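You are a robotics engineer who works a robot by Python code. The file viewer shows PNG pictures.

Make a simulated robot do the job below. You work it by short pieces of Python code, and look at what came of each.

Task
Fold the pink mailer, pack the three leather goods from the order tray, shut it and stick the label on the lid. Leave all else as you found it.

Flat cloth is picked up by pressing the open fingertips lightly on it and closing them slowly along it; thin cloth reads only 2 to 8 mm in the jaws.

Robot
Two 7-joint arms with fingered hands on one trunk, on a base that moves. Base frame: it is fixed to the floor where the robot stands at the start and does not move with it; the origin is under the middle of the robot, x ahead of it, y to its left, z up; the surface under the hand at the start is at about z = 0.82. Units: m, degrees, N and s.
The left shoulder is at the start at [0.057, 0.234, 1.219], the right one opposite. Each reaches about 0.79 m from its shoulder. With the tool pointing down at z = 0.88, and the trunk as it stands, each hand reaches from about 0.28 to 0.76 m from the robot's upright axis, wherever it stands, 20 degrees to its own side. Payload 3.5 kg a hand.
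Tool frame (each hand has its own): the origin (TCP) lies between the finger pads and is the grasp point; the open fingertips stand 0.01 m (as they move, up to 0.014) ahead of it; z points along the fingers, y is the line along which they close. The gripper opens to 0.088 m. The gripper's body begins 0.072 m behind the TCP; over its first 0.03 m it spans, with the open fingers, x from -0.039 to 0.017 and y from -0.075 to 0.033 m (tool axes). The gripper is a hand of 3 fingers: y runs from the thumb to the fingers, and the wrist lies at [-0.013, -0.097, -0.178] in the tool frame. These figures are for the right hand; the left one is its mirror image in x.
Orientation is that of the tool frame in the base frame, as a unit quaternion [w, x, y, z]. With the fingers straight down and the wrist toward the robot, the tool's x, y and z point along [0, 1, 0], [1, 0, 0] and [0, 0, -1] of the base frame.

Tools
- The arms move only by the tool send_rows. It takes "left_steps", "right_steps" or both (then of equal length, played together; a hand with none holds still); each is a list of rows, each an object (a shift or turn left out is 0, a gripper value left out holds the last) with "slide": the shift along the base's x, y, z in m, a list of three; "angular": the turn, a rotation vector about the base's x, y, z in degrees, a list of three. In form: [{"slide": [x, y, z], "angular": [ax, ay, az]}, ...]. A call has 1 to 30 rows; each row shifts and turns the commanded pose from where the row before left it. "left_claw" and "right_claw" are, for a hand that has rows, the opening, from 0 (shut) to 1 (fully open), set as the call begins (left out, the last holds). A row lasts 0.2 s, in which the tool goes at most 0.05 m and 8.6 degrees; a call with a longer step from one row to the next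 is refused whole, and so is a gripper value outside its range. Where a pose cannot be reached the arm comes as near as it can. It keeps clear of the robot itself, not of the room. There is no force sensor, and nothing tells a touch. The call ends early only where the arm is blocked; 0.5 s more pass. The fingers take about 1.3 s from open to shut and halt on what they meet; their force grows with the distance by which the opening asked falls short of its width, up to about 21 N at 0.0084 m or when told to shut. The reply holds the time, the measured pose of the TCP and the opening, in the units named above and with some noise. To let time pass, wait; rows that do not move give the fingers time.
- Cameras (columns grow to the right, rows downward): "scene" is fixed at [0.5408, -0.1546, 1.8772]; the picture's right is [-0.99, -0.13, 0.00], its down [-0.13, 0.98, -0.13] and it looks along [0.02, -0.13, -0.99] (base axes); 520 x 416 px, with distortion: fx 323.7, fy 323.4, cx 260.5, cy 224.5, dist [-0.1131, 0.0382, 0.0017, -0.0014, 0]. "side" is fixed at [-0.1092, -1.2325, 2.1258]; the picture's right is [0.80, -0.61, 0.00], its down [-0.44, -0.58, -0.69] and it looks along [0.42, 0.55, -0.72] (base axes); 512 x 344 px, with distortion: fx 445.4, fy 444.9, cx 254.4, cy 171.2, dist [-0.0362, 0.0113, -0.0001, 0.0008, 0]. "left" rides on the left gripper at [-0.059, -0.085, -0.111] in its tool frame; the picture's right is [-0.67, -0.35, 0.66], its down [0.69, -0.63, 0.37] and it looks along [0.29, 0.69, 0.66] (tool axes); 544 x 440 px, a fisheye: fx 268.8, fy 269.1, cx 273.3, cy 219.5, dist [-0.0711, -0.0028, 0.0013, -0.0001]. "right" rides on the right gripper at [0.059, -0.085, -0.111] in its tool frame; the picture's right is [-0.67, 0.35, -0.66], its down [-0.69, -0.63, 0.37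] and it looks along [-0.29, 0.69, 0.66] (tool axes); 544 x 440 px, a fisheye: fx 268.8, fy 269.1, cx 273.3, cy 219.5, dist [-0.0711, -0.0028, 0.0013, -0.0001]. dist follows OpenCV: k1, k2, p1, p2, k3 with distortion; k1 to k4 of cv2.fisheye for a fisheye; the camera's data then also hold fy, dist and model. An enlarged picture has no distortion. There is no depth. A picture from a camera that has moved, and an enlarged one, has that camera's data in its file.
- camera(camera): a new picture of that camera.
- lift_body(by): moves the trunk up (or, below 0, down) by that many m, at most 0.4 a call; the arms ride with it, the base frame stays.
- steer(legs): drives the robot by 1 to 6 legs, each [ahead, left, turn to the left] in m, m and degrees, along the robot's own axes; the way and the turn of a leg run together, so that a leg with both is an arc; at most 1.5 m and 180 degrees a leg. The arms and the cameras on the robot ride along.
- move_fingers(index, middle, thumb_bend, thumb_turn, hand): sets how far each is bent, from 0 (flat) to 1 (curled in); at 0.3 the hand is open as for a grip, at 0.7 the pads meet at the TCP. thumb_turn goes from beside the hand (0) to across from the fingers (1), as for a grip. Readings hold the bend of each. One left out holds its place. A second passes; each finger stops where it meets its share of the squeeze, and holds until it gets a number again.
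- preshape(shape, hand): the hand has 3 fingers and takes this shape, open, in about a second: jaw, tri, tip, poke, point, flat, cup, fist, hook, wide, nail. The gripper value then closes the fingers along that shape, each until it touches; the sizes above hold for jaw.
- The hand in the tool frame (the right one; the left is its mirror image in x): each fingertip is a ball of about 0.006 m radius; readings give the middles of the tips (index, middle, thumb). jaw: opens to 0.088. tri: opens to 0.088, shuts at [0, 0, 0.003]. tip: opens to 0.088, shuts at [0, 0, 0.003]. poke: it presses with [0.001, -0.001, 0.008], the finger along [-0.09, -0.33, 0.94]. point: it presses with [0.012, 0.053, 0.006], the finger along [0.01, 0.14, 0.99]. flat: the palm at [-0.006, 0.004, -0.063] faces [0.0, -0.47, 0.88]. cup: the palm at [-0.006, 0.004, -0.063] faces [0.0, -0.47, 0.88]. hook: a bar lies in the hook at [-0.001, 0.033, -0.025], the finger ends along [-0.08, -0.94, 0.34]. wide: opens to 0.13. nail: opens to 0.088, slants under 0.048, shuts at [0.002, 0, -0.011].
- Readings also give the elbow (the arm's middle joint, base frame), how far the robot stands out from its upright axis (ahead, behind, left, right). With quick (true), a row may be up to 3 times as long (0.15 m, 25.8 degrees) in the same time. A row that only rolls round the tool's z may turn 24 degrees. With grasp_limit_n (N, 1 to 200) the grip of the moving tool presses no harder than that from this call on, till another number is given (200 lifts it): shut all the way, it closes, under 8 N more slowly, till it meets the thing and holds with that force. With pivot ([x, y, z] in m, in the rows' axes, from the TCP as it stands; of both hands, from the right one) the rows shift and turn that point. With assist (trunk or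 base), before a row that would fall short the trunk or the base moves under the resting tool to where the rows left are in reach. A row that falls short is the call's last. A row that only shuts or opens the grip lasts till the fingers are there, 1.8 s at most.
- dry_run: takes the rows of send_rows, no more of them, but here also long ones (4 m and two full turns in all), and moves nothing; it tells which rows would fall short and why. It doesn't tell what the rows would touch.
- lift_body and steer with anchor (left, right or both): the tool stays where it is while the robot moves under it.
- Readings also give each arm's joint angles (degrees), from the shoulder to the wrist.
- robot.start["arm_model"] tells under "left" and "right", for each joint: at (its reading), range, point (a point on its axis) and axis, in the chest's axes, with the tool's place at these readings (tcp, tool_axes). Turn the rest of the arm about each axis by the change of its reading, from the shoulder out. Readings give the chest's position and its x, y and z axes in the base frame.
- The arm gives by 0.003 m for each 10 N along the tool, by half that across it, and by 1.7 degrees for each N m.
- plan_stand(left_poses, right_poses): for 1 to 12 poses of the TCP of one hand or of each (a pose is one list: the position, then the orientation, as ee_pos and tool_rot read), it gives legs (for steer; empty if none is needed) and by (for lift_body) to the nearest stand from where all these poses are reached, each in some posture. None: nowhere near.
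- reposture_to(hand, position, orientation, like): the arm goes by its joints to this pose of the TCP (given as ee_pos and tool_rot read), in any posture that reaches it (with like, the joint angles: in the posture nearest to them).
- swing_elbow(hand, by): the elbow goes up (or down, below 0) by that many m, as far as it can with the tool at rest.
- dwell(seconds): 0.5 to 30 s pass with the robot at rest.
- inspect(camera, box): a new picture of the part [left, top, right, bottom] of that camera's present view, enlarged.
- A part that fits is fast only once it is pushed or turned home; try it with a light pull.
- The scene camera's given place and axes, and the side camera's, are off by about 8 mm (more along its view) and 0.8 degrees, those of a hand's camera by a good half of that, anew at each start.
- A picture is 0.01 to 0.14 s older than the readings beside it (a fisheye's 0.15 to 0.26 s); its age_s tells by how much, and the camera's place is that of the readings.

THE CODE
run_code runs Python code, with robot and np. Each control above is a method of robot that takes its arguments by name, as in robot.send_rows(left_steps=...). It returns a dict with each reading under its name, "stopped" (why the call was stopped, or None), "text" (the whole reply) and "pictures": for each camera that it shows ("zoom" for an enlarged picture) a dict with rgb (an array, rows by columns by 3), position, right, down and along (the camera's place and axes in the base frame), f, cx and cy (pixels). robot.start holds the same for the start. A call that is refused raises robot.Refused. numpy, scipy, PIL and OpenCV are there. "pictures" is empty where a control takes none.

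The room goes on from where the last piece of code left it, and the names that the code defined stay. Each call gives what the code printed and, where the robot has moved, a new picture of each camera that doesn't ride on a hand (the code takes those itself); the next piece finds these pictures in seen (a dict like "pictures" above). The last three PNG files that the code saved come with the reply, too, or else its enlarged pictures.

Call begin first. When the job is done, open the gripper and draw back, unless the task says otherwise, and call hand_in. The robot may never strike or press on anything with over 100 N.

Request:
begin()

```text
The code runs in /workdir/runs/start0.
time: 0.0
left_ee_pos: [0.5103, 0.0596, 1.1233]
left_tool_rot: [0.0, 0.707, 0.707, -0.001]
left_gripper_width: 0.0876
left_shape: jaw
left_bend: [0.3, 0.3, 0.3, 0.97]
left_fingertips: [[-0.0048, 0.049, 0.0022], [0.0088, 0.0499, 0.0028], [0.0003, -0.051, 0.0007]]
left_joint angles: [95.3, 47.6, -66.4, 106.5, 98.9, -107.6, 112.8]
left_elbow: [0.3344, 0.3468, 1.2701]
right_ee_pos: [0.4051, -0.2164, 0.9538]
right_tool_rot: [-0.001, 0.707, 0.708, -0.001]
right_gripper_width: 0.0876
right_shape: jaw
right_bend: [0.3, 0.3, 0.3, 0.97]
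right_fingertips: [[0.0043, 0.0491, 0.0022], [-0.0083, 0.0499, 0.0029], [0.0005, -0.05, 0.0008]]
right_joint angles: [16.7, -6.4, 5.8, 136.1, 48.1, -140.7, 48.4]
right_elbow: [0.1234, -0.2027, 0.9134]
trunk travel left (down, up): [-0.278, 0.177]
robot x, y, heading: [0.0038, -0.002, -0.0]
stands out: [0.574, 0.23, 0.405, 0.303]
chest position: [-0.0014, -0.0003, 1.2013]
chest axes: [[0.9963, 0.0, -0.0864], [0.0, 1.0, -0.0001], [0.0864, 0.0001, 0.9963]]
at 0 s; pictures: scene, side
```

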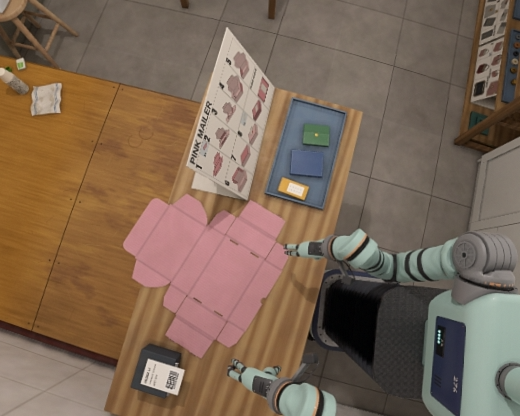

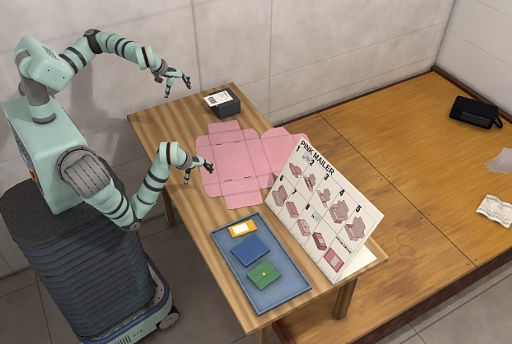

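```python
print(robot.start.keys())
print(robot.start["arm_model"])
r=robot.inspect(camera="side", box=[255,130,395,290])
r=robot.inspect(camera="scene", box=[110,180,310,370])
r=robot.inspect(camera="scene", box=[170,20,290,210])
print(r['text'])
```

```text
dict_keys(['stopped', 'text', 'time', 'left_ee_pos', 'left_tool_rot', 'left_gripper_width', 'left_shape', 'left_bend', 'left_fingertips', 'left_joint angles', 'left_elbow', 'right_ee_pos', 'right_tool_rot', 'right_gripper_width', 'right_shape', 'right_bend', 'right_fingertips', 'right_joint angles', 'right_elbow', 'trunk travel left (down, up)', 'robot x, y, heading', 'stands out', 'chest position', 'chest axes', 'pictures', 'arm_model'])
{'left': {'at': [95.29, 47.64, -66.43, 106.48, 98.89, -107.59, 112.8], 'range': [[-66.0, 170.0], [-23.0, 147.0], [-147.0, 147.0], [2.0, 144.0], [-164.0, 164.0], [-164.0, 164.0], [-172.0, 172.0]], 'point': [[0.0369, 0.1729, 0.001], [0.0567, 0.2339, 0.0219], [0.1341, 0.2755, 0.0424], [0.3273, 0.347, 0.0959], [0.3695, 0.2629, 0.1144], [0.4015, 0.0725, 0.1371], [0.4383, 0.0725, 0.0962]], 'axis': [[0.0008, -0.9553, -0.2956], [-0.0946, -0.2943, 0.951], [-0.8578, -0.4606, -0.2279], [0.2887, -0.0651, -0.9552], [-0.1643, 0.9795, -0.1164], [-0.9278, 0.3356, -0.1632], [-0.6697, 0.0, 0.7426]], 'slides': [False, False, False, False, False, False, False], 'tcp': [0.5136, 0.0598, -0.0315], 'tool_axes': [[0.0, 1.0, 0.0001], [0.9961, 0.0, 0.088], [0.088, 0.0001, -0.9961]]}, 'right': {'at': [16.75, -6.45, 5.83, 136.1, 48.15, -140.67, 48.36], 'range': [[-66.0, 170.0], [-23.0, 147.0], [-147.0, 147.0], [2.0, 144.0], [-164.0, 164.0], [-164.0, 164.0], [-172.0, 172.0]], 'point': [[0.0369, -0.1731, 0.001], [0.0426, -0.2402, 0.0018], [0.0667, -0.2291, -0.0845], [0.1507, -0.2034, -0.2783], [0.2196, -0.2104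, -0.212], [0.3122, -0.2299, -0.0422], [0.349, -0.2299, -0.083]], 'axis': [[-0.0007, -0.9554, 0.2954], [-0.9569, -0.0851, -0.2777], [0.2664, 0.1238, -0.9559], [0.0179, -0.9922, -0.1235], [0.4763, -0.1002, 0.8736], [0.8156, -0.5753, 0.0619], [0.6697, 0.0001, -0.7426]], 'slides': [False, False, False, False, False, False, False], 'tcp': [0.4243, -0.2172, -0.2108], 'tool_axes': [[-0.0001, 1.0, 0.0001], [0.9961, 0.0001, 0.0879], [0.0879, 0.0001, -0.9961]]}}
2.07 times; it has an f, cx and cy of its own
at 0 s; pictures: 002_zoom.png, 003_zoom.png, 004_zoom.png
```

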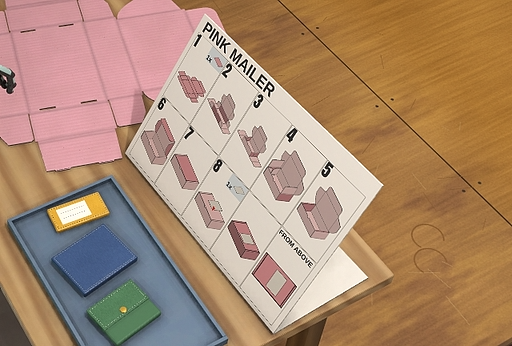

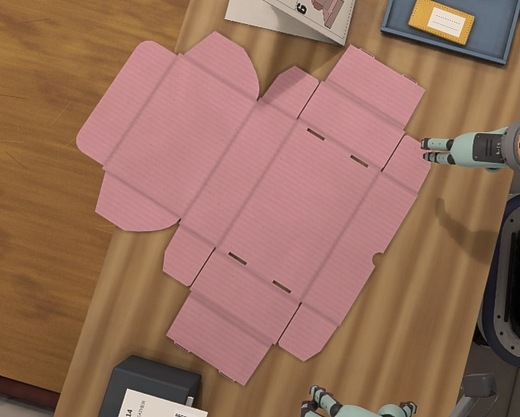

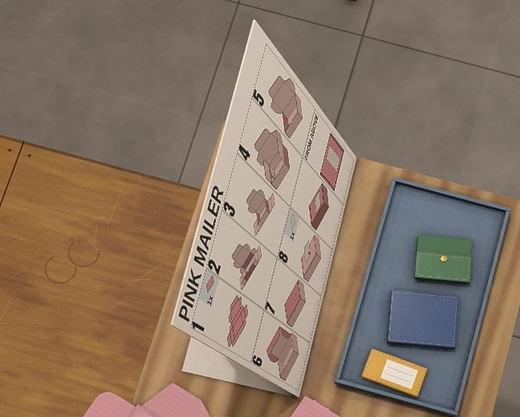

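```python
from PIL import Image
def save(p,name,scale=1):
    im=Image.fromarray(p['rgb'] if isinstance(p,dict) else p)
    if scale!=1: im=im.resize((int(im.width*scale),int(im.height*scale)),Image.LANCZOS)
    im.save(name)
r=robot.camera(camera="left"); save(r['pictures']['left'],'l.png',1.5); print({k:v for k,v in r['pictures']['left'].items() if k!='rgb'})
r=robot.camera(camera="right"); save(r['pictures']['right'],'r.png',1.5); print({k:v for k,v in r['pictures']['right'].items() if k!='rgb'})
r=robot.inspect(camera="side", box=[265,150,350,210]); save(r['pictures']['zoom'],'z.png',2);print({k:v for k,v in r['pictures']['zoom'].items() if k!='rgb'})
```

```text
{'position': array([0.4261, 0.002 , 1.2347]), 'right': array([-0.3485, -0.6705, -0.6549]), 'down': array([-0.6303,  0.6848, -0.3658]), 'along': array([ 0.6937,  0.2854, -0.6613]), 'f': 268.8, 'cx': 273.3, 'cy': 219.5, 'fy': 269.1, 'dist': array([-0.0711, -0.0028,  0.0013, -0.0001]), 'model': 'fisheye', 'age_s': 0.207}
{'position': array([ 0.3203, -0.157 ,  1.065 ]), 'right': array([ 0.3494, -0.6695,  0.6556]), 'down': array([-0.6296, -0.6858, -0.3649]), 'along': array([ 0.6939, -0.2853, -0.6611]), 'f': 268.8, 'cx': 273.3, 'cy': 219.5, 'fy': 269.1, 'dist': array([-0.0711, -0.0028,  0.0013, -0.0001]), 'model': 'fisheye', 'age_s': 0.179}
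{'position': array([-0.1092, -1.2325,  2.1258]), 'right': array([ 0.7959, -0.6055,  0.    ]), 'down': array([-0.4384, -0.5763, -0.6897]), 'along': array([ 0.4176,  0.5489, -0.7241]), 'f': 2561.2, 'cx': -49.9, 'cy': 121.9, 'age_s': 0.046}
at 0 s; pictures: l.png, r.png, z.png
```

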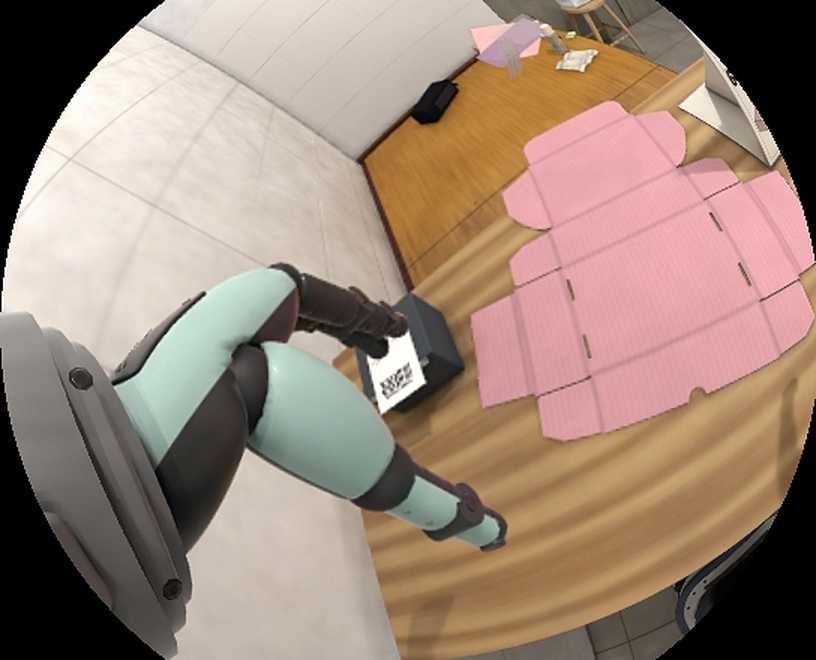

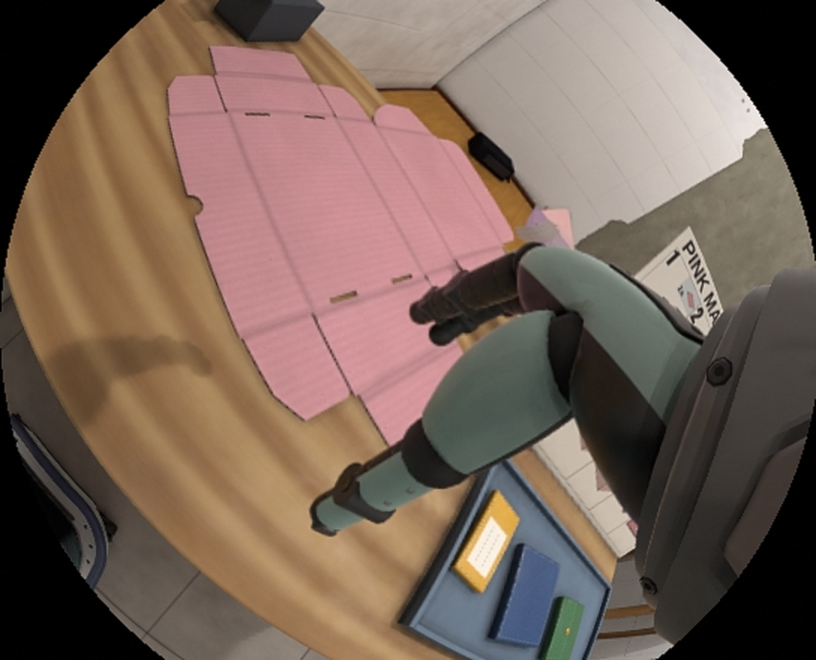

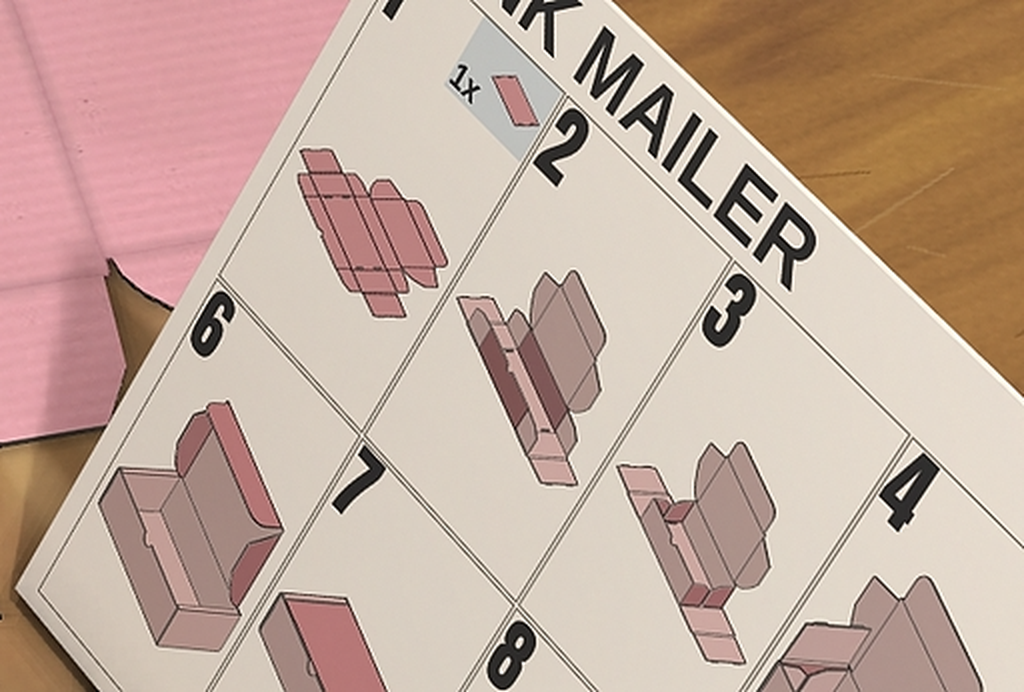

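```python
import cv2
def mosaic(cam, boxes): 
    return [robot.inspect(camera=cam, box=b)['pictures']['zoom'] for b in boxes]
def proj(p,P):
    P=np.asarray(P,float); d=P-p['position']
    x=d@p['right']; y=d@p['down']; z=d@p['along']
    x=x/z;y=y/z
    if p.get('model')=='fisheye':
        r=np.sqrt(x*x+y*y)+1e-12; th=np.arctan2(r*np.abs(z),z); k=p['dist']
        td=th*(1+k[0]*th**2+k[1]*th**4+k[2]*th**6+k[3]*th**8)
        s=td/r*np.sign(z); x=x*s;y=y*s
    elif 'dist' in p:
        k1,k2,p1,p2,k3=p['dist']; r2=x*x+y*y; rad=1+k1*r2+k2*r2**2+k3*r2**3
        x,y=x*rad+2*p1*x*y+p2*(r2+2*x*x), y*rad+p1*(r2+2*y*y)+2*p2*x*y
    return np.stack([p['f']*x+p['cx'],p.get('fy',p['f'])*y+p['cy']],-1)
def ray(p,u,v):
    K=np.array([[p['f'],0,p['cx']],[0,p.get('fy',p['f']),p['cy']],[0,0,1]])
    pt=np.array([[[u,v]]],float)
    if p.get('model')=='fisheye':
        xy=cv2.fisheye.undistortPoints(pt,K,np.array(p['dist'],float))[0,0]
    elif 'dist' in p:
        xy=cv2.undistortPoints(pt,K,np.array(p['dist'],float))[0,0]
    else: xy=np.array([(u-p['cx'])/p['f'],(v-p['cy'])/p['f']])
    d=xy[0]*p['right']+xy[1]*p['down']+p['along']
    return d/np.linalg.norm(d)
def onz(p,u,v,z):
    d=ray(p,u,v); t=(z-p['position'][2])/d[2]; return p['position']+t*d
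zs=mosaic('side',[[255,135,340,192],[255,180,340,237],[300,150,385,207],[310,190,395,247],[275,215,360,272],[300,235,385,292]])
side=robot.camera(camera='side')['pictures']['side']
# homography through rays
cor=[(302,140),(384,216),(338,283),(264,203)]
rs=np.array([ray(side,*c) for c in cor]); 
n=np.stack([rs@side['right'],rs@side['down']],-1)/(rs@side['along'])[:,None]
W,H=1500,1000
Hm=cv2.getPerspectiveTransform(np.float32([[40,40],[W-40,40],[W-40,H-40],[40,H-40]]),np.float32(n))
gx,gy=np.meshgrid(np.arange(W),np.arange(H)); q=np.stack([gx,gy,np.ones_like(gx)],-1)@Hm.T; q=q[...,:2]/q[...,2:]
out=np.zeros((H,W,3),np.uint8)
for z in zs:
    mx=(z['f']*q[...,0]+z['cx']).astype(np.float32); my=(z['f']*q[...,1]+z['cy']).astype(np.float32)
    w=cv2.remap(z['rgb'],mx,my,cv2.INTER_CUBIC); m=(mx>2)&(my>2)&(mx<z['rgb'].shape[1]-3)&(my<z['rgb'].shape[0]-3)
    out[m]=w[m]
save(out,'card.png')
```

```text
at 0 s; pictures: card.png
```

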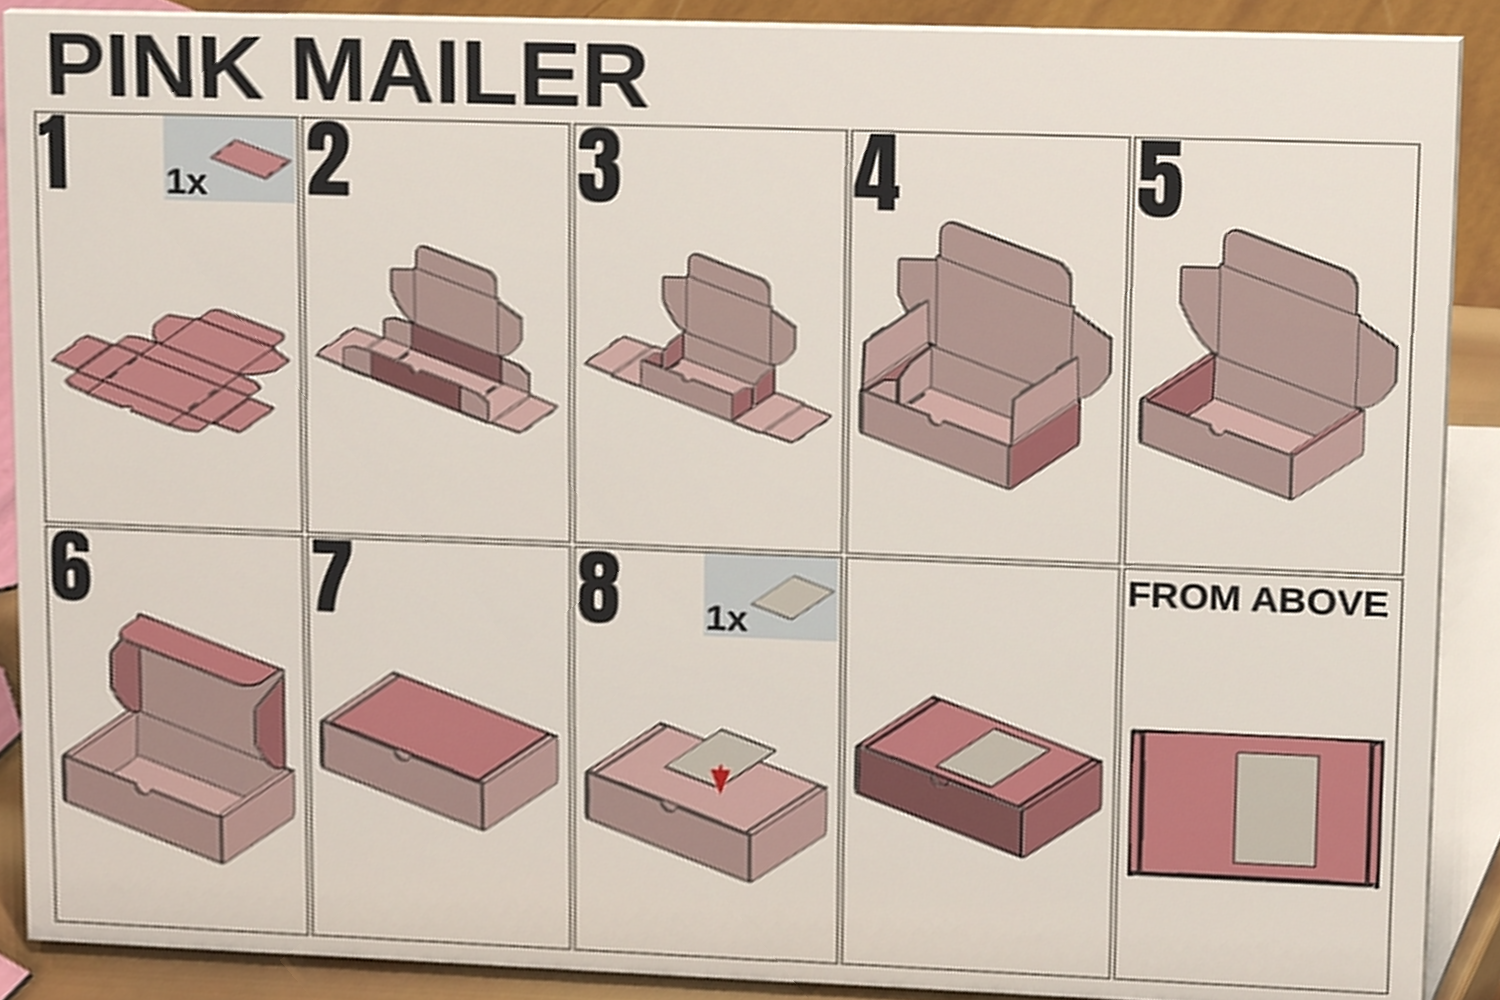

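```python
from PIL import ImageDraw
def ortho(pics,x0,x1,y0,y1,z,res=0.001,grid=0.05):
    # image up = +x, right = -y
    H=int(round((x1-x0)/res)); W=int(round((y1-y0)/res))
    gx=x1-(np.arange(H)+.5)*res; gy=y1-(np.arange(W)+.5)*res
    X,Y=np.meshgrid(gx,gy,indexing='ij'); P=np.stack([X,Y,np.full_like(X,z)],-1)
    out=np.zeros((H,W,3),np.uint8)
    for p in pics:
        uv=proj(p,P).astype(np.float32); h,w=p['rgb'].shape[:2]
        m=(uv[...,0]>1)&(uv[...,1]>1)&(uv[...,0]<w-2)&(uv[...,1]<h-2)
        im=cv2.remap(p['rgb'],uv[...,0],uv[...,1],cv2.INTER_CUBIC); out[m]=im[m]
    im=Image.fromarray(out); d=ImageDraw.Draw(im,'RGBA')
    if grid:
        for x in np.arange(np.ceil(x0/grid)*grid,x1,grid):
            r=(x1-x)/res; d.line([(0,r),(W,r)],fill=(0,255,255,70)); d.text((2,r-11),'%.2f'%x,fill=(255,255,0,255))
        for y in np.arange(np.ceil(y0/grid)*grid,y1,grid):
            c=(y1-y)/res; d.line([(c,0),(c,H)],fill=(0,255,255,70)); d.text((c+2,2),'%.2f'%y,fill=(255,255,0,255))
    return np.array(im)
def tiles(cam,box,nx,ny):
    l,t,r,b=box; out=[]
    for i in range(nx):
        for j in range(ny):
            w=(r-l)/nx;h=(b-t)/ny
            out.append(robot.inspect(camera=cam,box=[int(max(0,l+i*w-4)),int(max(0,t+j*h-4)),int(l+(i+1)*w+4),int(min(415,t+(j+1)*h+4))])['pictures']['zoom'])
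    return out
sc=robot.camera(camera='scene')['pictures']['scene']
T0=tiles('scene',[110,85,370,410],3,4)
save(ortho([sc]+T0,0.2,1.05,-0.9,0.45,0.82,0.001),'o.png')
S0=tiles('side',[180,80,340,320],2,4)
save(ortho([side]+S0,0.2,1.05,-0.9,0.45,0.82,0.001),'o2.png')
```

```text
at 0 s; pictures: o.png, o2.png
```

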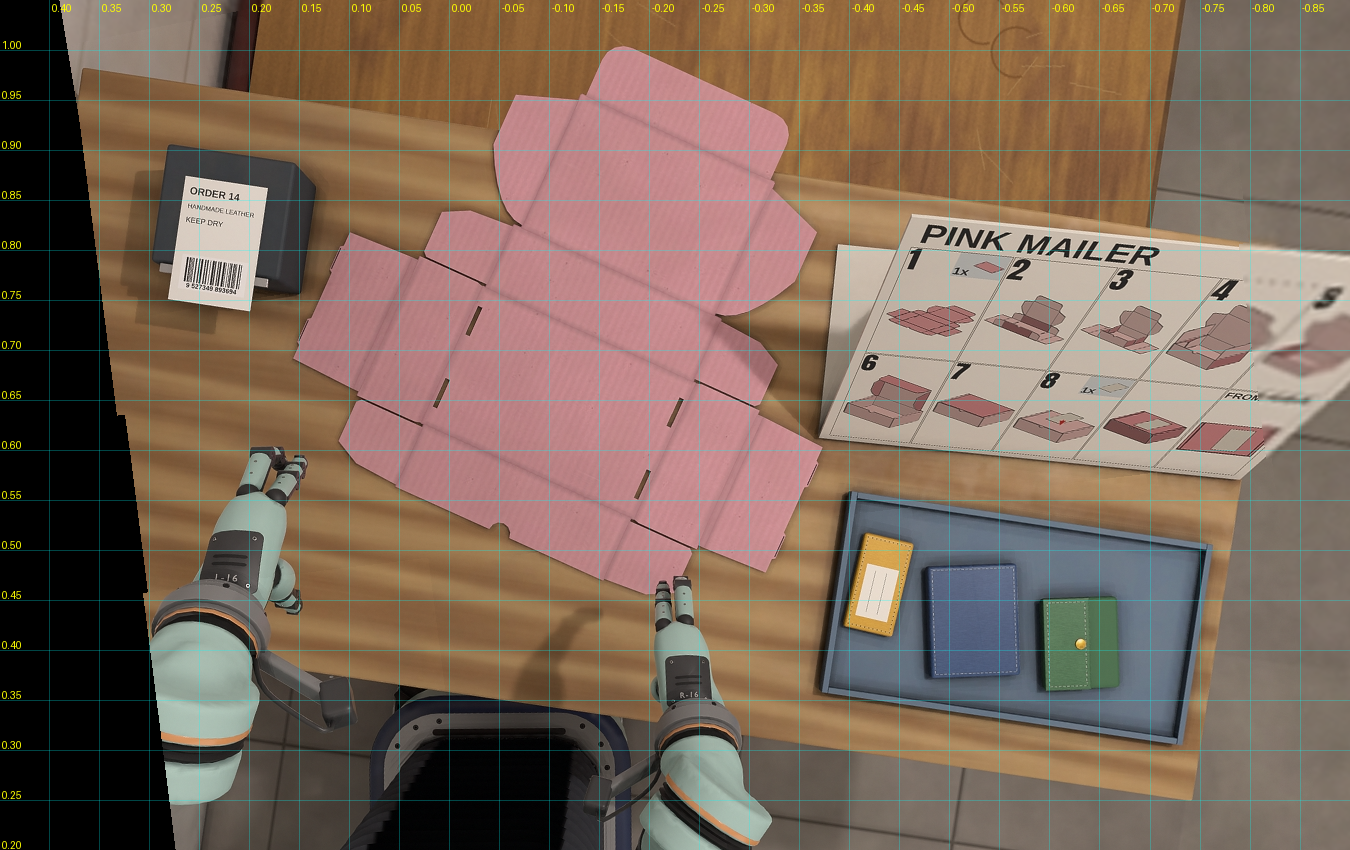

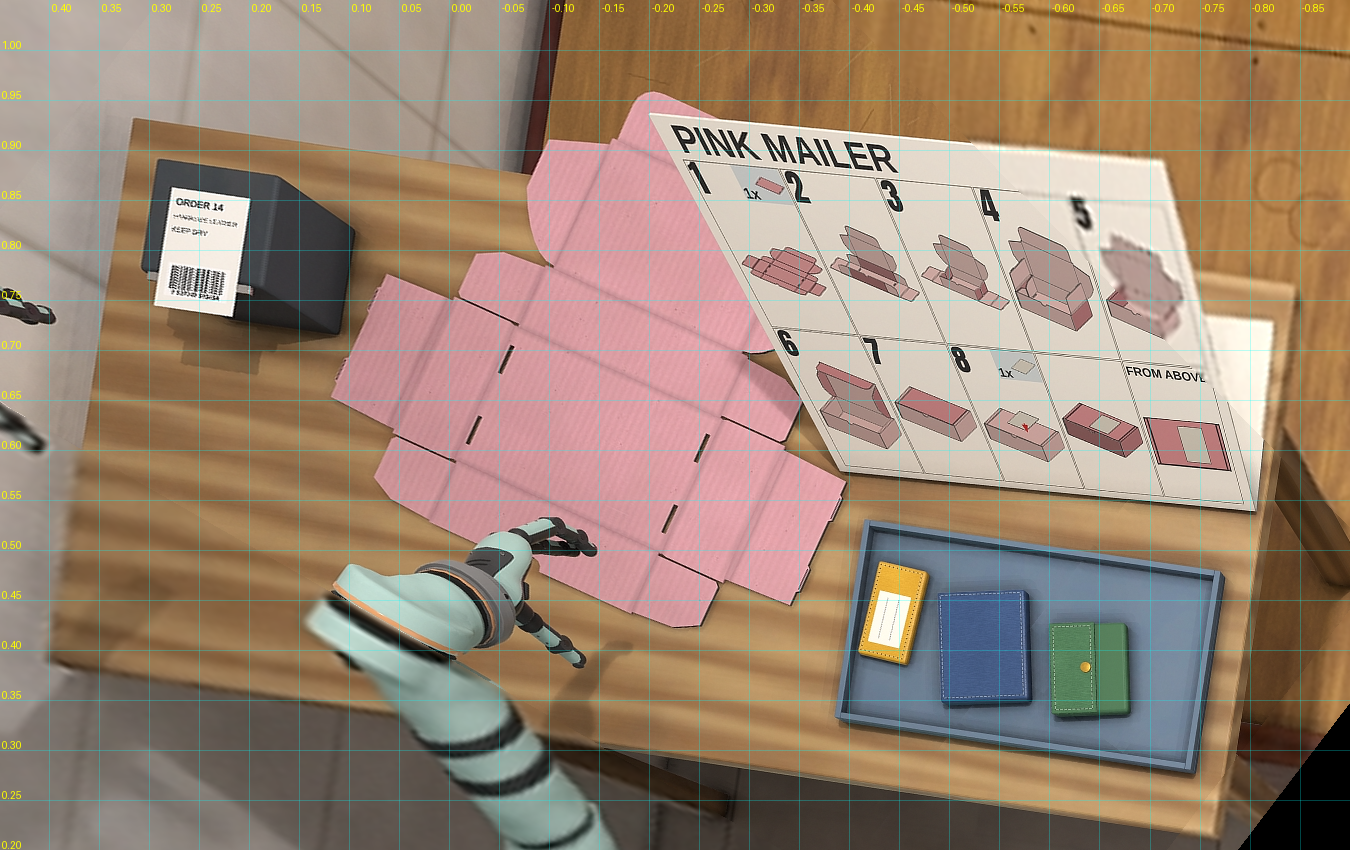

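```python
from scipy.spatial.transform import Rotation as Rot, Slerp
ST=dict(robot.start)
def upd(r):
    for k,v in r.items():
        if k not in('pictures',): ST[k]=v
    return r
def q2R(q): return Rot.from_quat([q[1],q[2],q[3],q[0]]).as_matrix()
def R2q(R):
    q=Rot.from_matrix(R).as_quat(); return [float(q[3]),float(q[0]),float(q[1]),float(q[2])]
def pose(h): return np.array(ST[h+'_ee_pos'],float), q2R(ST[h+'_tool_rot'])
def tips(h):
    p,R=pose(h); return p+np.array(ST[h+'_fingertips'])@R.T
def cam(c):
    r=robot.camera(camera=c); p=r['pictures'][c]
    if c in('left','right'): p['hand']=c; p['pose']=pose(c)
    p['name']=c
    return p
def zoom(c,box):
    r=robot.inspect(camera=c,box=[int(b) for b in box]); p=r['pictures']['zoom']; p['name']=c
    if c in('left','right'): p['hand']=c; p['pose']=pose(c)
    return p
r=robot.camera(camera='left'); print(r.keys(), r['text'])
def montage(ims,name,cols=2,scale=1):
    ims=[i['rgb'] if isinstance(i,dict) else i for i in ims]
    h=max(i.shape[0] for i in ims); w=max(i.shape[1] for i in ims); rows=(len(ims)+cols-1)//cols
    out=np.zeros((rows*h,cols*w,3),np.uint8)
    for k,i in enumerate(ims): out[(k//cols)*h:(k//cols)*h+i.shape[0],(k%cols)*w:(k%cols)*w+i.shape[1]]=i
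    save(out,name,scale)
montage([zoom('scene',[155,285,242,360]),zoom('scene',[215,195,302,265]),zoom('side',[185,75,270,135]),zoom('side',[190,160,275,217])],'m.png',2,1.3)
montage([zoom('left',[290,160,410,300]),zoom('right',[90,10,240,130]),zoom('right',[130,160,290,300]),zoom('left',[320,50,480,180])],'m2.png',2,1.3)
```

```text
dict_keys(['stopped', 'text', 'taken', 'pictures']) taken
at 0 s; pictures: m.png, m2.png
```

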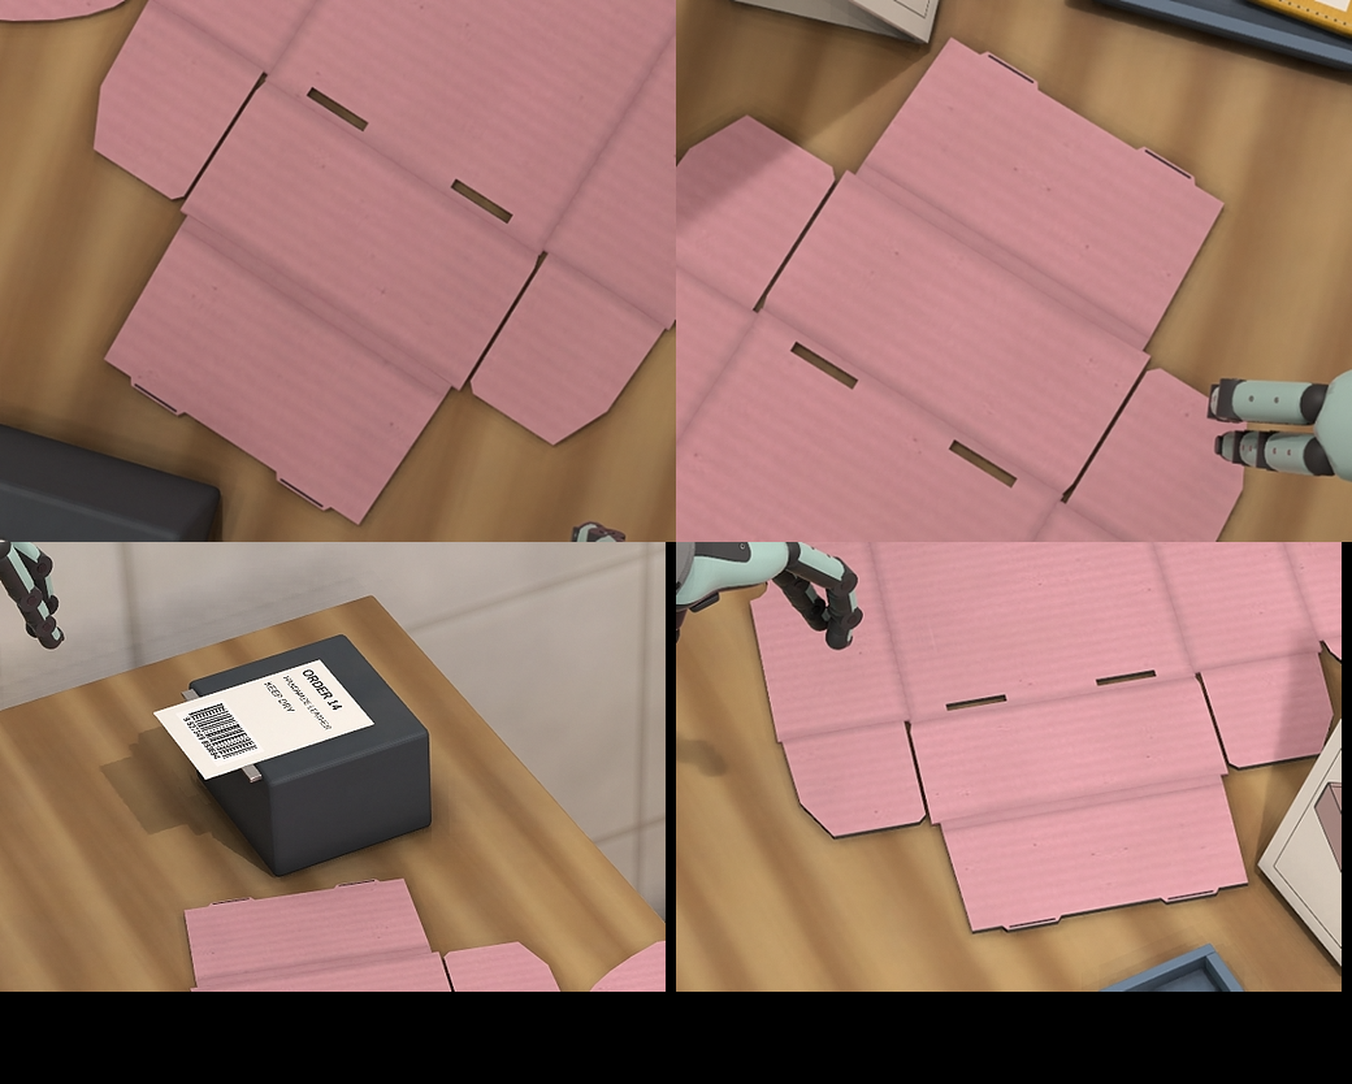

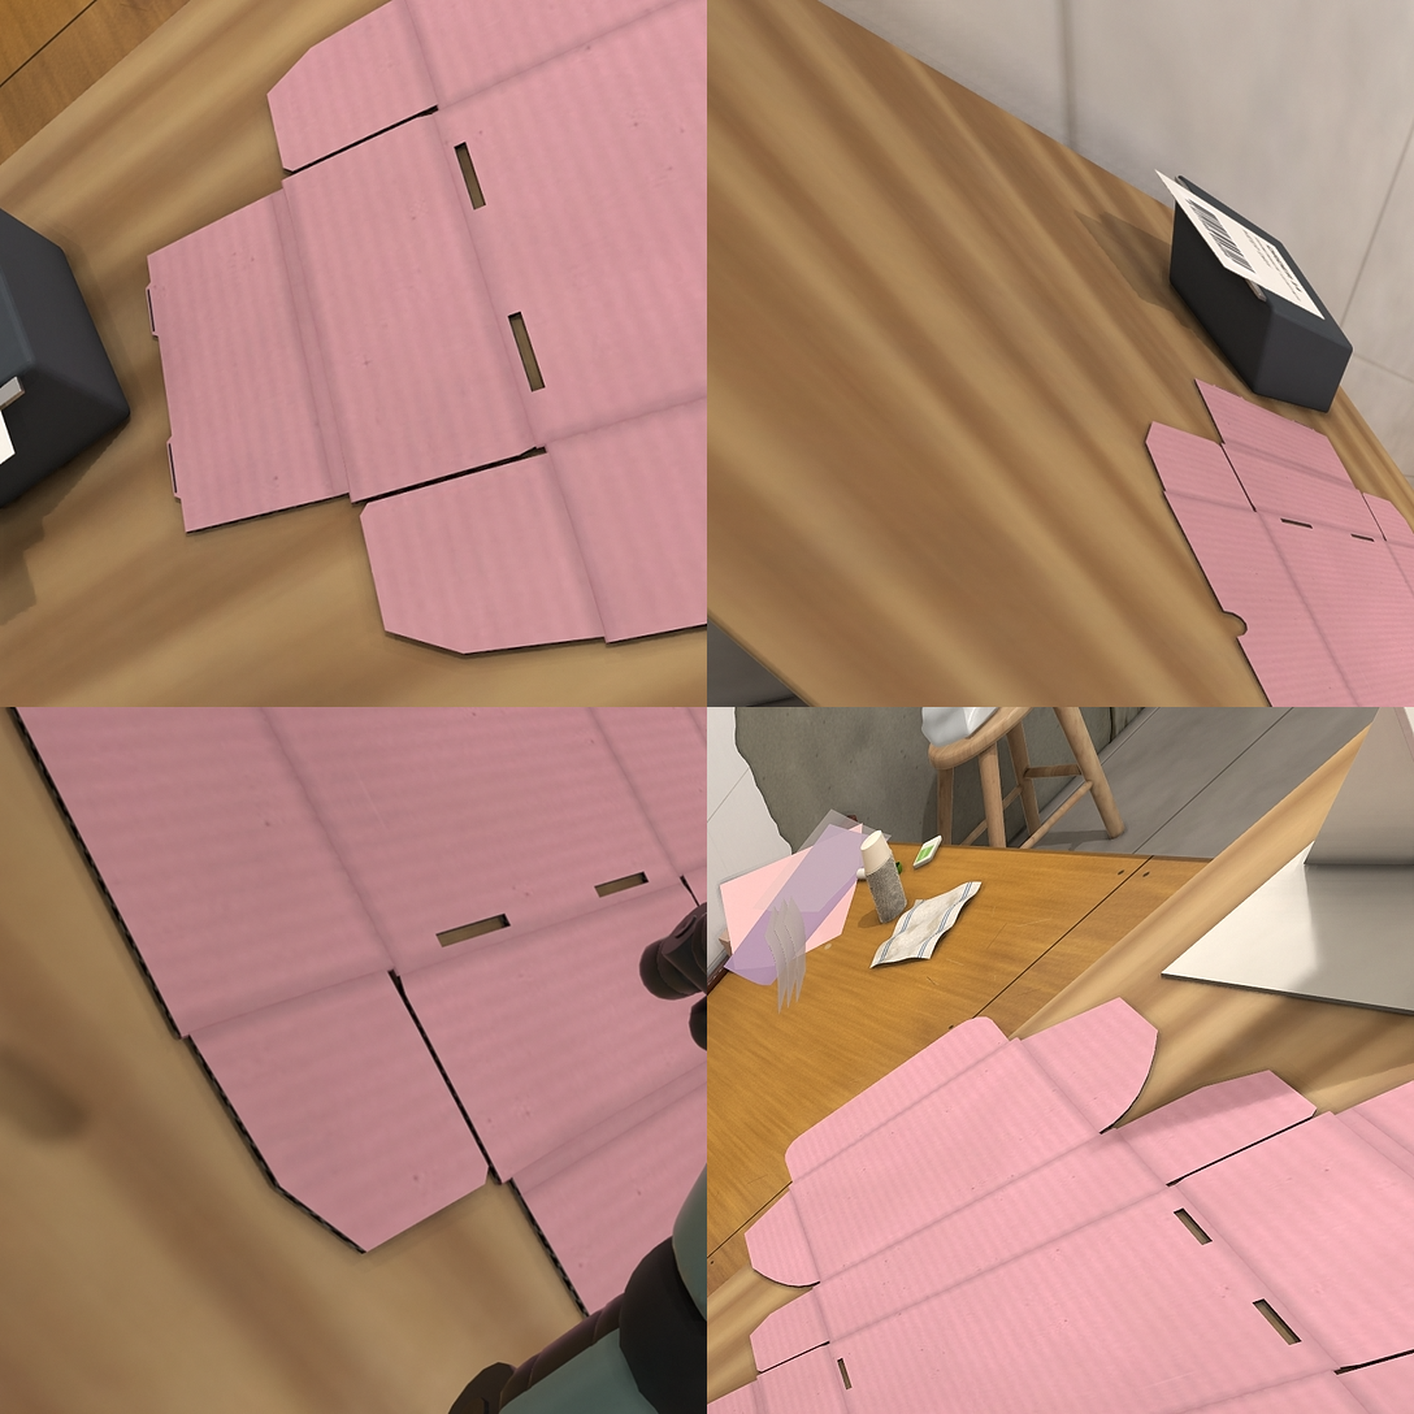

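```python
CMD={h:pose(h) for h in('left','right')}
def sync(h=None):
    for k in ([h] if h else ['left','right']): CMD[k]=pose(k)
def Rz(a): return Rot.from_euler('z',a,degrees=True).as_matrix()
def Rx(a): return Rot.from_euler('x',a,degrees=True).as_matrix()
def Ry(a): return Rot.from_euler('y',a,degrees=True).as_matrix()
def Rv(ax,a): ax=np.array(ax,float); return Rot.from_rotvec(ax/np.linalg.norm(ax)*np.radians(a)).as_matrix()
R0=np.array([[0,1,0],[1,0,0],[0,0,-1.]]).T
def interp(p0,Ra,wps,step,astep):
    out=[]
    for p1,Rb in wps:
        p1=p0 if p1 is None else np.array(p1,float); Rb=Ra if Rb is None else Rb
        rv=Rot.from_matrix(Rb@Ra.T).as_rotvec()
        n=max(1,int(np.ceil(max(np.linalg.norm(p1-p0)/step,np.degrees(np.linalg.norm(rv))/astep)-1e-6)))
        for i in range(1,n+1): out.append((p0+(p1-p0)*i/n,Rot.from_rotvec(rv*i/n).as_matrix()@Ra))
        p0,Ra=p1,Rb
    return out
def torows(p0,Ra,seq):
    rows=[]
    for p,R in seq:
        rows.append({'slide':[float(x) for x in p-p0],'angular':[float(x) for x in np.degrees(Rot.from_matrix(R@Ra.T).as_rotvec())]}); p0,Ra=p,R
    return rows
def err(h):
    p,R=pose(h); return (p-CMD[h][0])*1000, np.degrees(Rot.from_matrix(R@CMD[h][1].T).as_rotvec())
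def status(h):
    e,a=err(h); print(h,'pos',np.round(pose(h)[0],4),'err mm',np.round(e,1),'deg',np.round(a,1),'w',ST[h+'_gripper_width'],'bend',ST[h+'_bend'],'q',ST[h+'_joint angles'])
def play(seqs,claw={},verbose=True,**kw):
    n=max(len(s) for s in seqs.values())
    seqs={h:list(s)+[s[-1]]*(n-len(s)) for h,s in seqs.items()}
    for i in range(0,n,30):
        args=dict(kw)
        for h,s in seqs.items():
            args[h+'_steps']=torows(*CMD[h],s[i:i+30])
            if i==0 and claw.get(h) is not None: args[h+'_claw']=float(claw[h])
        r=upd(robot.send_rows(**args))
        for h,s in seqs.items(): CMD[h]=s[i:i+30][-1]
        first=r['text'].split('time:')[0].strip()
        bad=r['stopped'] or any(np.linalg.norm(err(h)[0])>12 or np.linalg.norm(err(h)[1])>6 for h in seqs)
        if first: print('TEXT:',first[:600])
        if bad:
            print('STOPPED',r['stopped'],r['text'][-400:] if not first else '')
            for h in seqs: status(h); sync(h)
            raise RuntimeError('move fell short')
    if verbose:
        for h in seqs: status(h)
    return r
def go(h,*wps,step=0.04,astep=8,claw=None,**kw):
    return play({h:interp(*CMD[h],wps,step,astep)},{h:claw},**kw)
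def go2(L,R,step=0.04,astep=8,claw={},**kw):
    return play({'left':interp(*CMD['left'],L,step,astep),'right':interp(*CMD['right'],R,step,astep)},claw,**kw)
def dry(h,*wps,start=None):
    p0,Ra=CMD[h]; seq=[(p0 if p is None else np.array(p,float),Ra if R is None else R) for p,R in wps]
    r=robot.dry_run(**{h+'_steps':torows(p0,Ra,seq)}); return r['text']
CAL=[]
def grab(c,boxes):
    for b in boxes: CAL.append(zoom(c,b))
def boxfor(p,P,m=10,W=544,H=440):
    uv=proj(p,np.array(P)); l,t=uv.min(0)-m; r,b=uv.max(0)+m
    return [max(0,l),max(0,t),min(W,r),min(H,b)]
KP=np.array([[0.729,0.026],[0.657,0.058],[0.637,-0.176],[0.565,-0.143],[0.527,0.0],[0.817,0.15],[0.692,0.206],[0.603,-0.322],[0.478,-0.266],[0.61,0.16],[0.456,-0.15],[0.84,0.03],[0.686,-0.277]])
KP=np.c_[KP+[-0.015,-0.02],np.full(len(KP),0.822)]
def grabblank(c):
    p=cam(c); out=[]
    for idx in([0,1,4,5,6,9,11],[2,3,4,7,8,10,12]):
        b=boxfor(p,KP[idx],18)
        if b[2]-b[0]>30 and b[3]-b[1]>30: out.append(zoom(c,b))
    CAL.extend(out); return p
a=grabblank('left'); b=grabblank('right')
print(dry('left',([0.50,0.12,1.05],Rz(-40)@R0)))
r=go2([([0.52,0.16,1.05],Rz(-50)@R0)],[([0.42,-0.25,1.05],Rz(20)@R0)])
print(r['text'])
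a=grabblank('left'); b=grabblank('right')
montage([a,b],'m.png')
```

```text
every row is in reach
left fingertips at the last pose, as now bent (base frame): [[0.533, 0.085, 1.05], [0.543, 0.095, 1.049], [0.46, 0.152, 1.051]]
STOPPED stopped in row 7 (left hand): the arm was blocked; the commanded pose is now the measured one turn about the tool's z of: [60.0, -100.0]
trunk travel left (down, up): [-0.277, 0.177]
robot x, y, heading: [0.0038, -0.002, -0.0]
stands out: [0.574, 0.23, 0.516, 0.539]
chest position: [-0.0017, -0.0013, 1.2017]
chest axes: [[0.9962, 0.0001, -0.0871], [-0.0001, 1.0, 0.0007], [0.0871, -0.0007, 0.9962]]
stopped in row 7 (left hand): the arm was blocked; the commanded pose is now the measured one
left pos [0.5178 0.1528 1.0585] err mm [-2.2 -7.2  8.5] deg [-0.1  0.1  3.9] w 0.0876 bend [0.3, 0.3, 0.3, 0.97] q [67.0, 61.8, -47.6, 105.2, 102.1, -76.6, 31.1]
right pos [ 0.4203 -0.25    1.0487] err mm [ 0.3  0.  -1.3] deg [ 0.1 -0.3 -0. ] w 0.0874 bend [0.3, 0.3, 0.3, 0.97] q [29.9, 51.5, -1.7, 132.4, 99.4, -121.9, 68.7]
Traceback (most recent call last):
  File "code6", line 71, in <module>
    r=go2([([0.52,0.16,1.05],Rz(-50)@R0)],[([0.42,-0.25,1.05],Rz(20)@R0)])
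  File "code6", line 51, in go2
    return play({'left':interp(*CMD['left'],L,step,astep),'right':interp(*CMD['right'],R,step,astep)},claw,**kw)
  File "code6", line 44, in play
    raise RuntimeError('move fell short')
RuntimeError: move fell short
at 3 s; pictures: scene, side, 047_zoom.png, 049_zoom.png, 050_zoom.png
```

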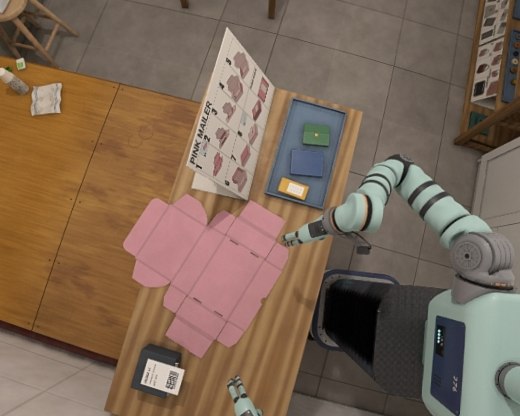

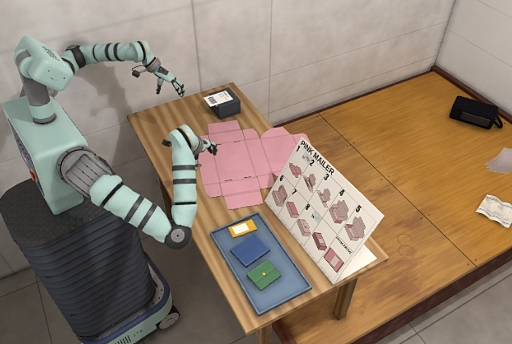

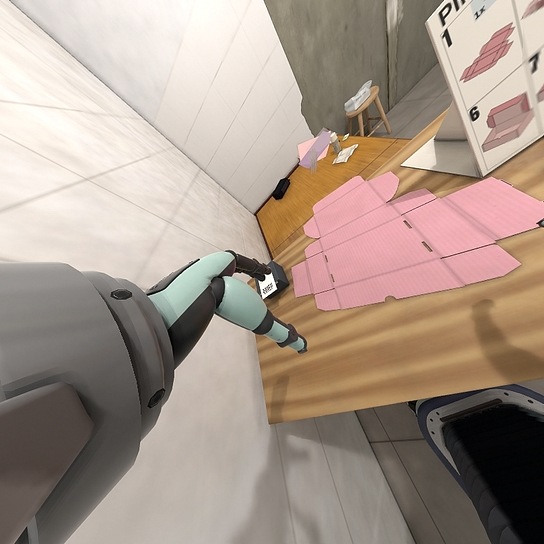

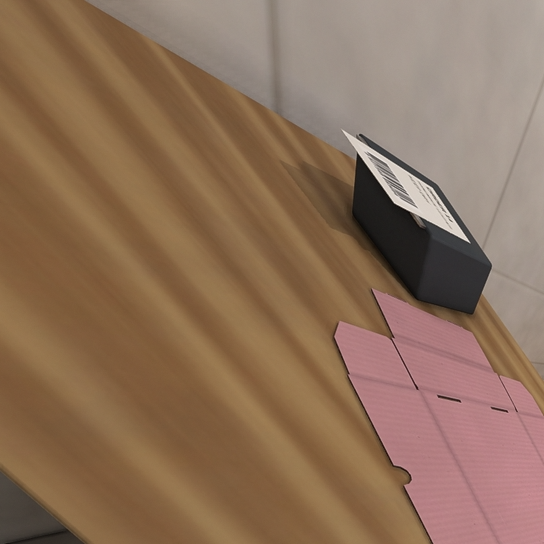

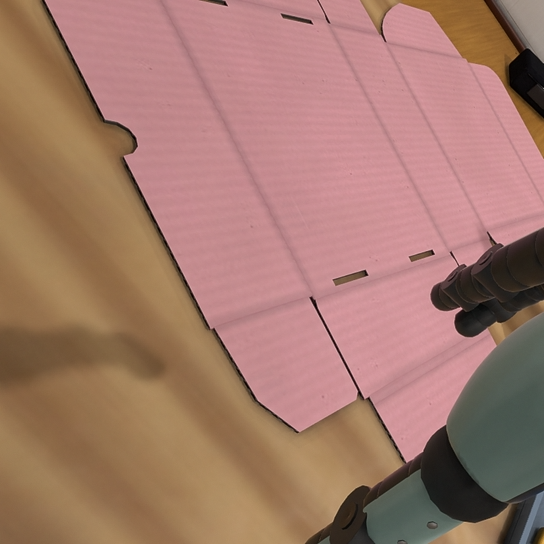

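```python
print(ST['text'])
z=zoom('side',[0,0,200,135]); save(z,'z.png',1.5)
r=upd(robot.swing_elbow(hand='left',by=-0.12)); print(r['text']); sync()
```

```text
time: 3.0
left_ee_pos: [0.5178, 0.1528, 1.0585]
left_tool_rot: [0.001, 0.928, 0.374, -0.001]
left_gripper_width: 0.0876
left_shape: jaw
left_bend: [0.3, 0.3, 0.3, 0.97]
left_fingertips: [[-0.0048, 0.049, 0.0022], [0.0088, 0.0499, 0.0028], [0.0003, -0.051, 0.0007]]
left_joint angles: [67.0, 61.8, -47.6, 105.2, 102.1, -76.6, 31.1]
left_elbow: [0.2726, 0.4456, 1.1791]
right_ee_pos: [0.4203, -0.25, 1.0487]
right_tool_rot: [0.002, 0.574, 0.819, 0.002]
right_gripper_width: 0.0874
right_shape: jaw
right_bend: [0.3, 0.3, 0.3, 0.97]
right_fingertips: [[0.0043, 0.0491, 0.0022], [-0.0083, 0.0499, 0.0029], [0.0005, -0.05, 0.0008]]
right_joint angles: [29.9, 51.5, -1.7, 132.4, 99.4, -121.9, 68.7]
right_elbow: [0.1829, -0.4615, 1.0444]
left joints allow a turn about the tool's z of: [90.0, -140.0]
right joints allow a turn about the tool's z of: [60.0, -100.0]
trunk travel left (down, up): [-0.277, 0.177]
robot x, y, heading: [0.0038, -0.002, -0.0]
stands out: [0.574, 0.23, 0.516, 0.539]
chest position: [-0.0017, -0.0013, 1.2017]
chest axes: [[0.9962, 0.0001, -0.0871], [-0.0001, 1.0, 0.0007], [0.0871, -0.0007, 0.9962]]
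stopped in row 7 (left hand): the arm was blocked; the commanded pose is now the measured one
time: 4.2
left_ee_pos: [0.5182, 0.1527, 1.0582]
left_tool_rot: [0.002, 0.928, 0.374, -0.001]
left_gripper_width: 0.0876
left_shape: jaw
left_bend: [0.3, 0.3, 0.3, 0.97]
left_fingertips: [[-0.0048, 0.049, 0.0022], [0.0088, 0.0499, 0.0028], [0.0003, -0.051, 0.0007]]
left_joint angles: [50.7, 36.2, -13.7, 104.1, 98.3, -115.2, 37.3]
left_elbow: [0.2818, 0.3717, 1.0605]
right_ee_pos: [0.4206, -0.25, 1.0486]
right_tool_rot: [0.002, 0.574, 0.819, 0.002]
right_gripper_width: 0.0874
right_shape: jaw
right_bend: [0.3, 0.3, 0.3, 0.97]
right_fingertips: [[0.0043, 0.0491, 0.0022], [-0.0083, 0.0499, 0.0029], [0.0005, -0.05, 0.0008]]
right_joint angles: [30.0, 51.6, -1.7, 132.4, 99.4, -122.0, 68.8]
right_elbow: [0.1829, -0.4615, 1.0444]
trunk travel left (down, up): [-0.277, 0.177]
robot x, y, heading: [0.0038, -0.002, -0.0]
stands out: [0.574, 0.23, 0.447, 0.539]
chest position: [-0.0014, -0.0013, 1.2014]
chest axes: [[0.9962, 0.0002, -0.0876], [-0.0001, 1.0, 0.0008], [0.0876, -0.0008, 0.9962]]
at 4 s; pictures: scene, side, z.png
```

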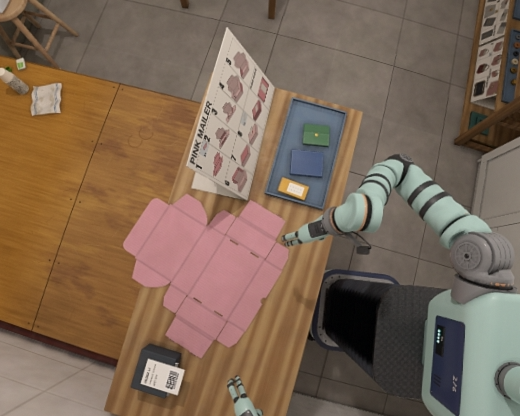

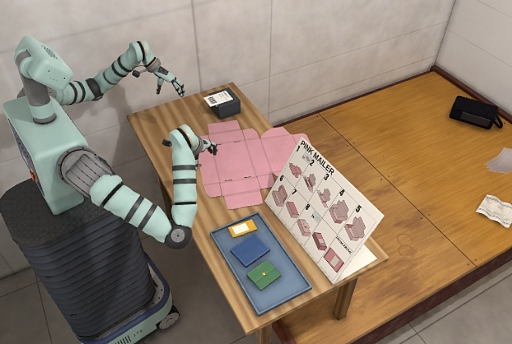

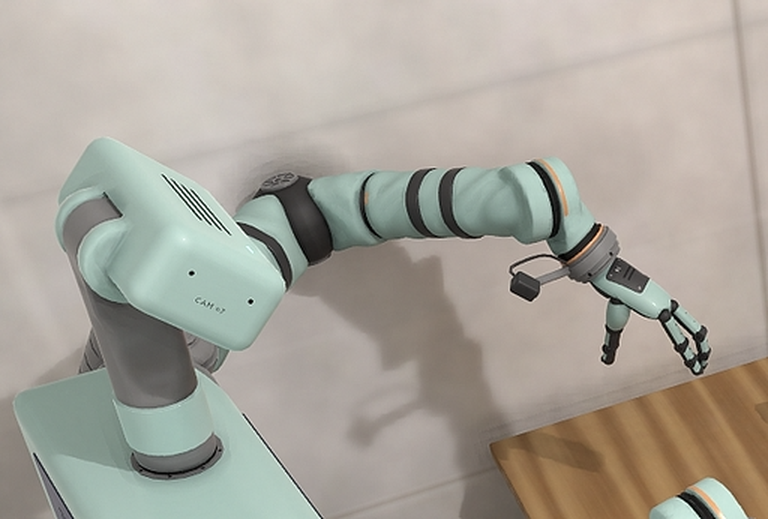

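```python
def wallgap():
    e=np.array(ST['left_elbow']); return 0.516-0.15*(e[0]-0.27)-e[1]-0.07
CAL=[CAL[3]]; FULL=[]
def grabblank(c):
    p=cam(c); FULL.append(p); out=[]
    for idx in([0,1,5,6,9,11],[2,3,7,8,10,12],[4,1,3]):
        b=boxfor(p,KP[idx],10)
        cx,cy=(b[0]+b[2])/2,(b[1]+b[3])/2; s=min(150,max(b[2]-b[0],b[3]-b[1]))/2
        if np.hypot(cx-273,cy-220)<215 and s>20:
            out.append(zoom(c,[max(0,cx-s),max(0,cy-s),min(544,cx+s),min(440,cy+s)]))
    CAL.extend(out); return p
ims=[grabblank('left'),grabblank('right')]
go('left',([0.50,0.06,1.0],Rz(-35)@R0)); print(wallgap()); ims.append(grabblank('left'))
go('right',([0.45,-0.25,0.95],Rz(-5)@R0)); ims.append(grabblank('right'))
go('right',([0.52,-0.22,1.05],Rz(10)@Ry(15)@R0)); ims.append(grabblank('right'))
go('left',([0.52,0.12,0.98],Rz(-20)@Ry(10)@R0)); print(wallgap()); ims.append(grabblank('left'))
montage(ims,'m.png',3,0.8); print(len(CAL))
```

```text
left pos [0.4985 0.0608 0.9994] err mm [-1.5  0.8 -0.6] deg [ 0.2 -0.  -0.2] w 0.0876 bend [0.3, 0.3, 0.3, 0.97] q [48.0, 24.1, -25.6, 108.5, 75.7, -113.4, 54.4]
0.131025
right pos [ 0.4491 -0.2517  0.9519] err mm [-0.9 -1.7  1.9] deg [-0.1 -0.1  0.1] w 0.0874 bend [0.3, 0.3, 0.3, 0.97] q [23.2, 39.7, -12.9, 127.0, 66.8, -120.5, 82.0]
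right pos [ 0.5178 -0.2171  1.0521] err mm [-2.2  2.9  2.1] deg [-0.   0.  -0.3] w 0.0874 bend [0.3, 0.3, 0.3, 0.97] q [55.3, 42.3, -19.2, 100.7, 104.7, -137.7, 82.5]
left pos [0.5193 0.1201 0.98  ] err mm [-0.7  0.1  0. ] deg [ 0.2 -0.1  0.1] w 0.0876 bend [0.3, 0.3, 0.3, 0.97] q [50.0, 28.3, -25.6, 101.3, 80.7, -122.1, 67.9]
0.11183499999999996
17
at 10 s; pictures: scene, side, m.png
```

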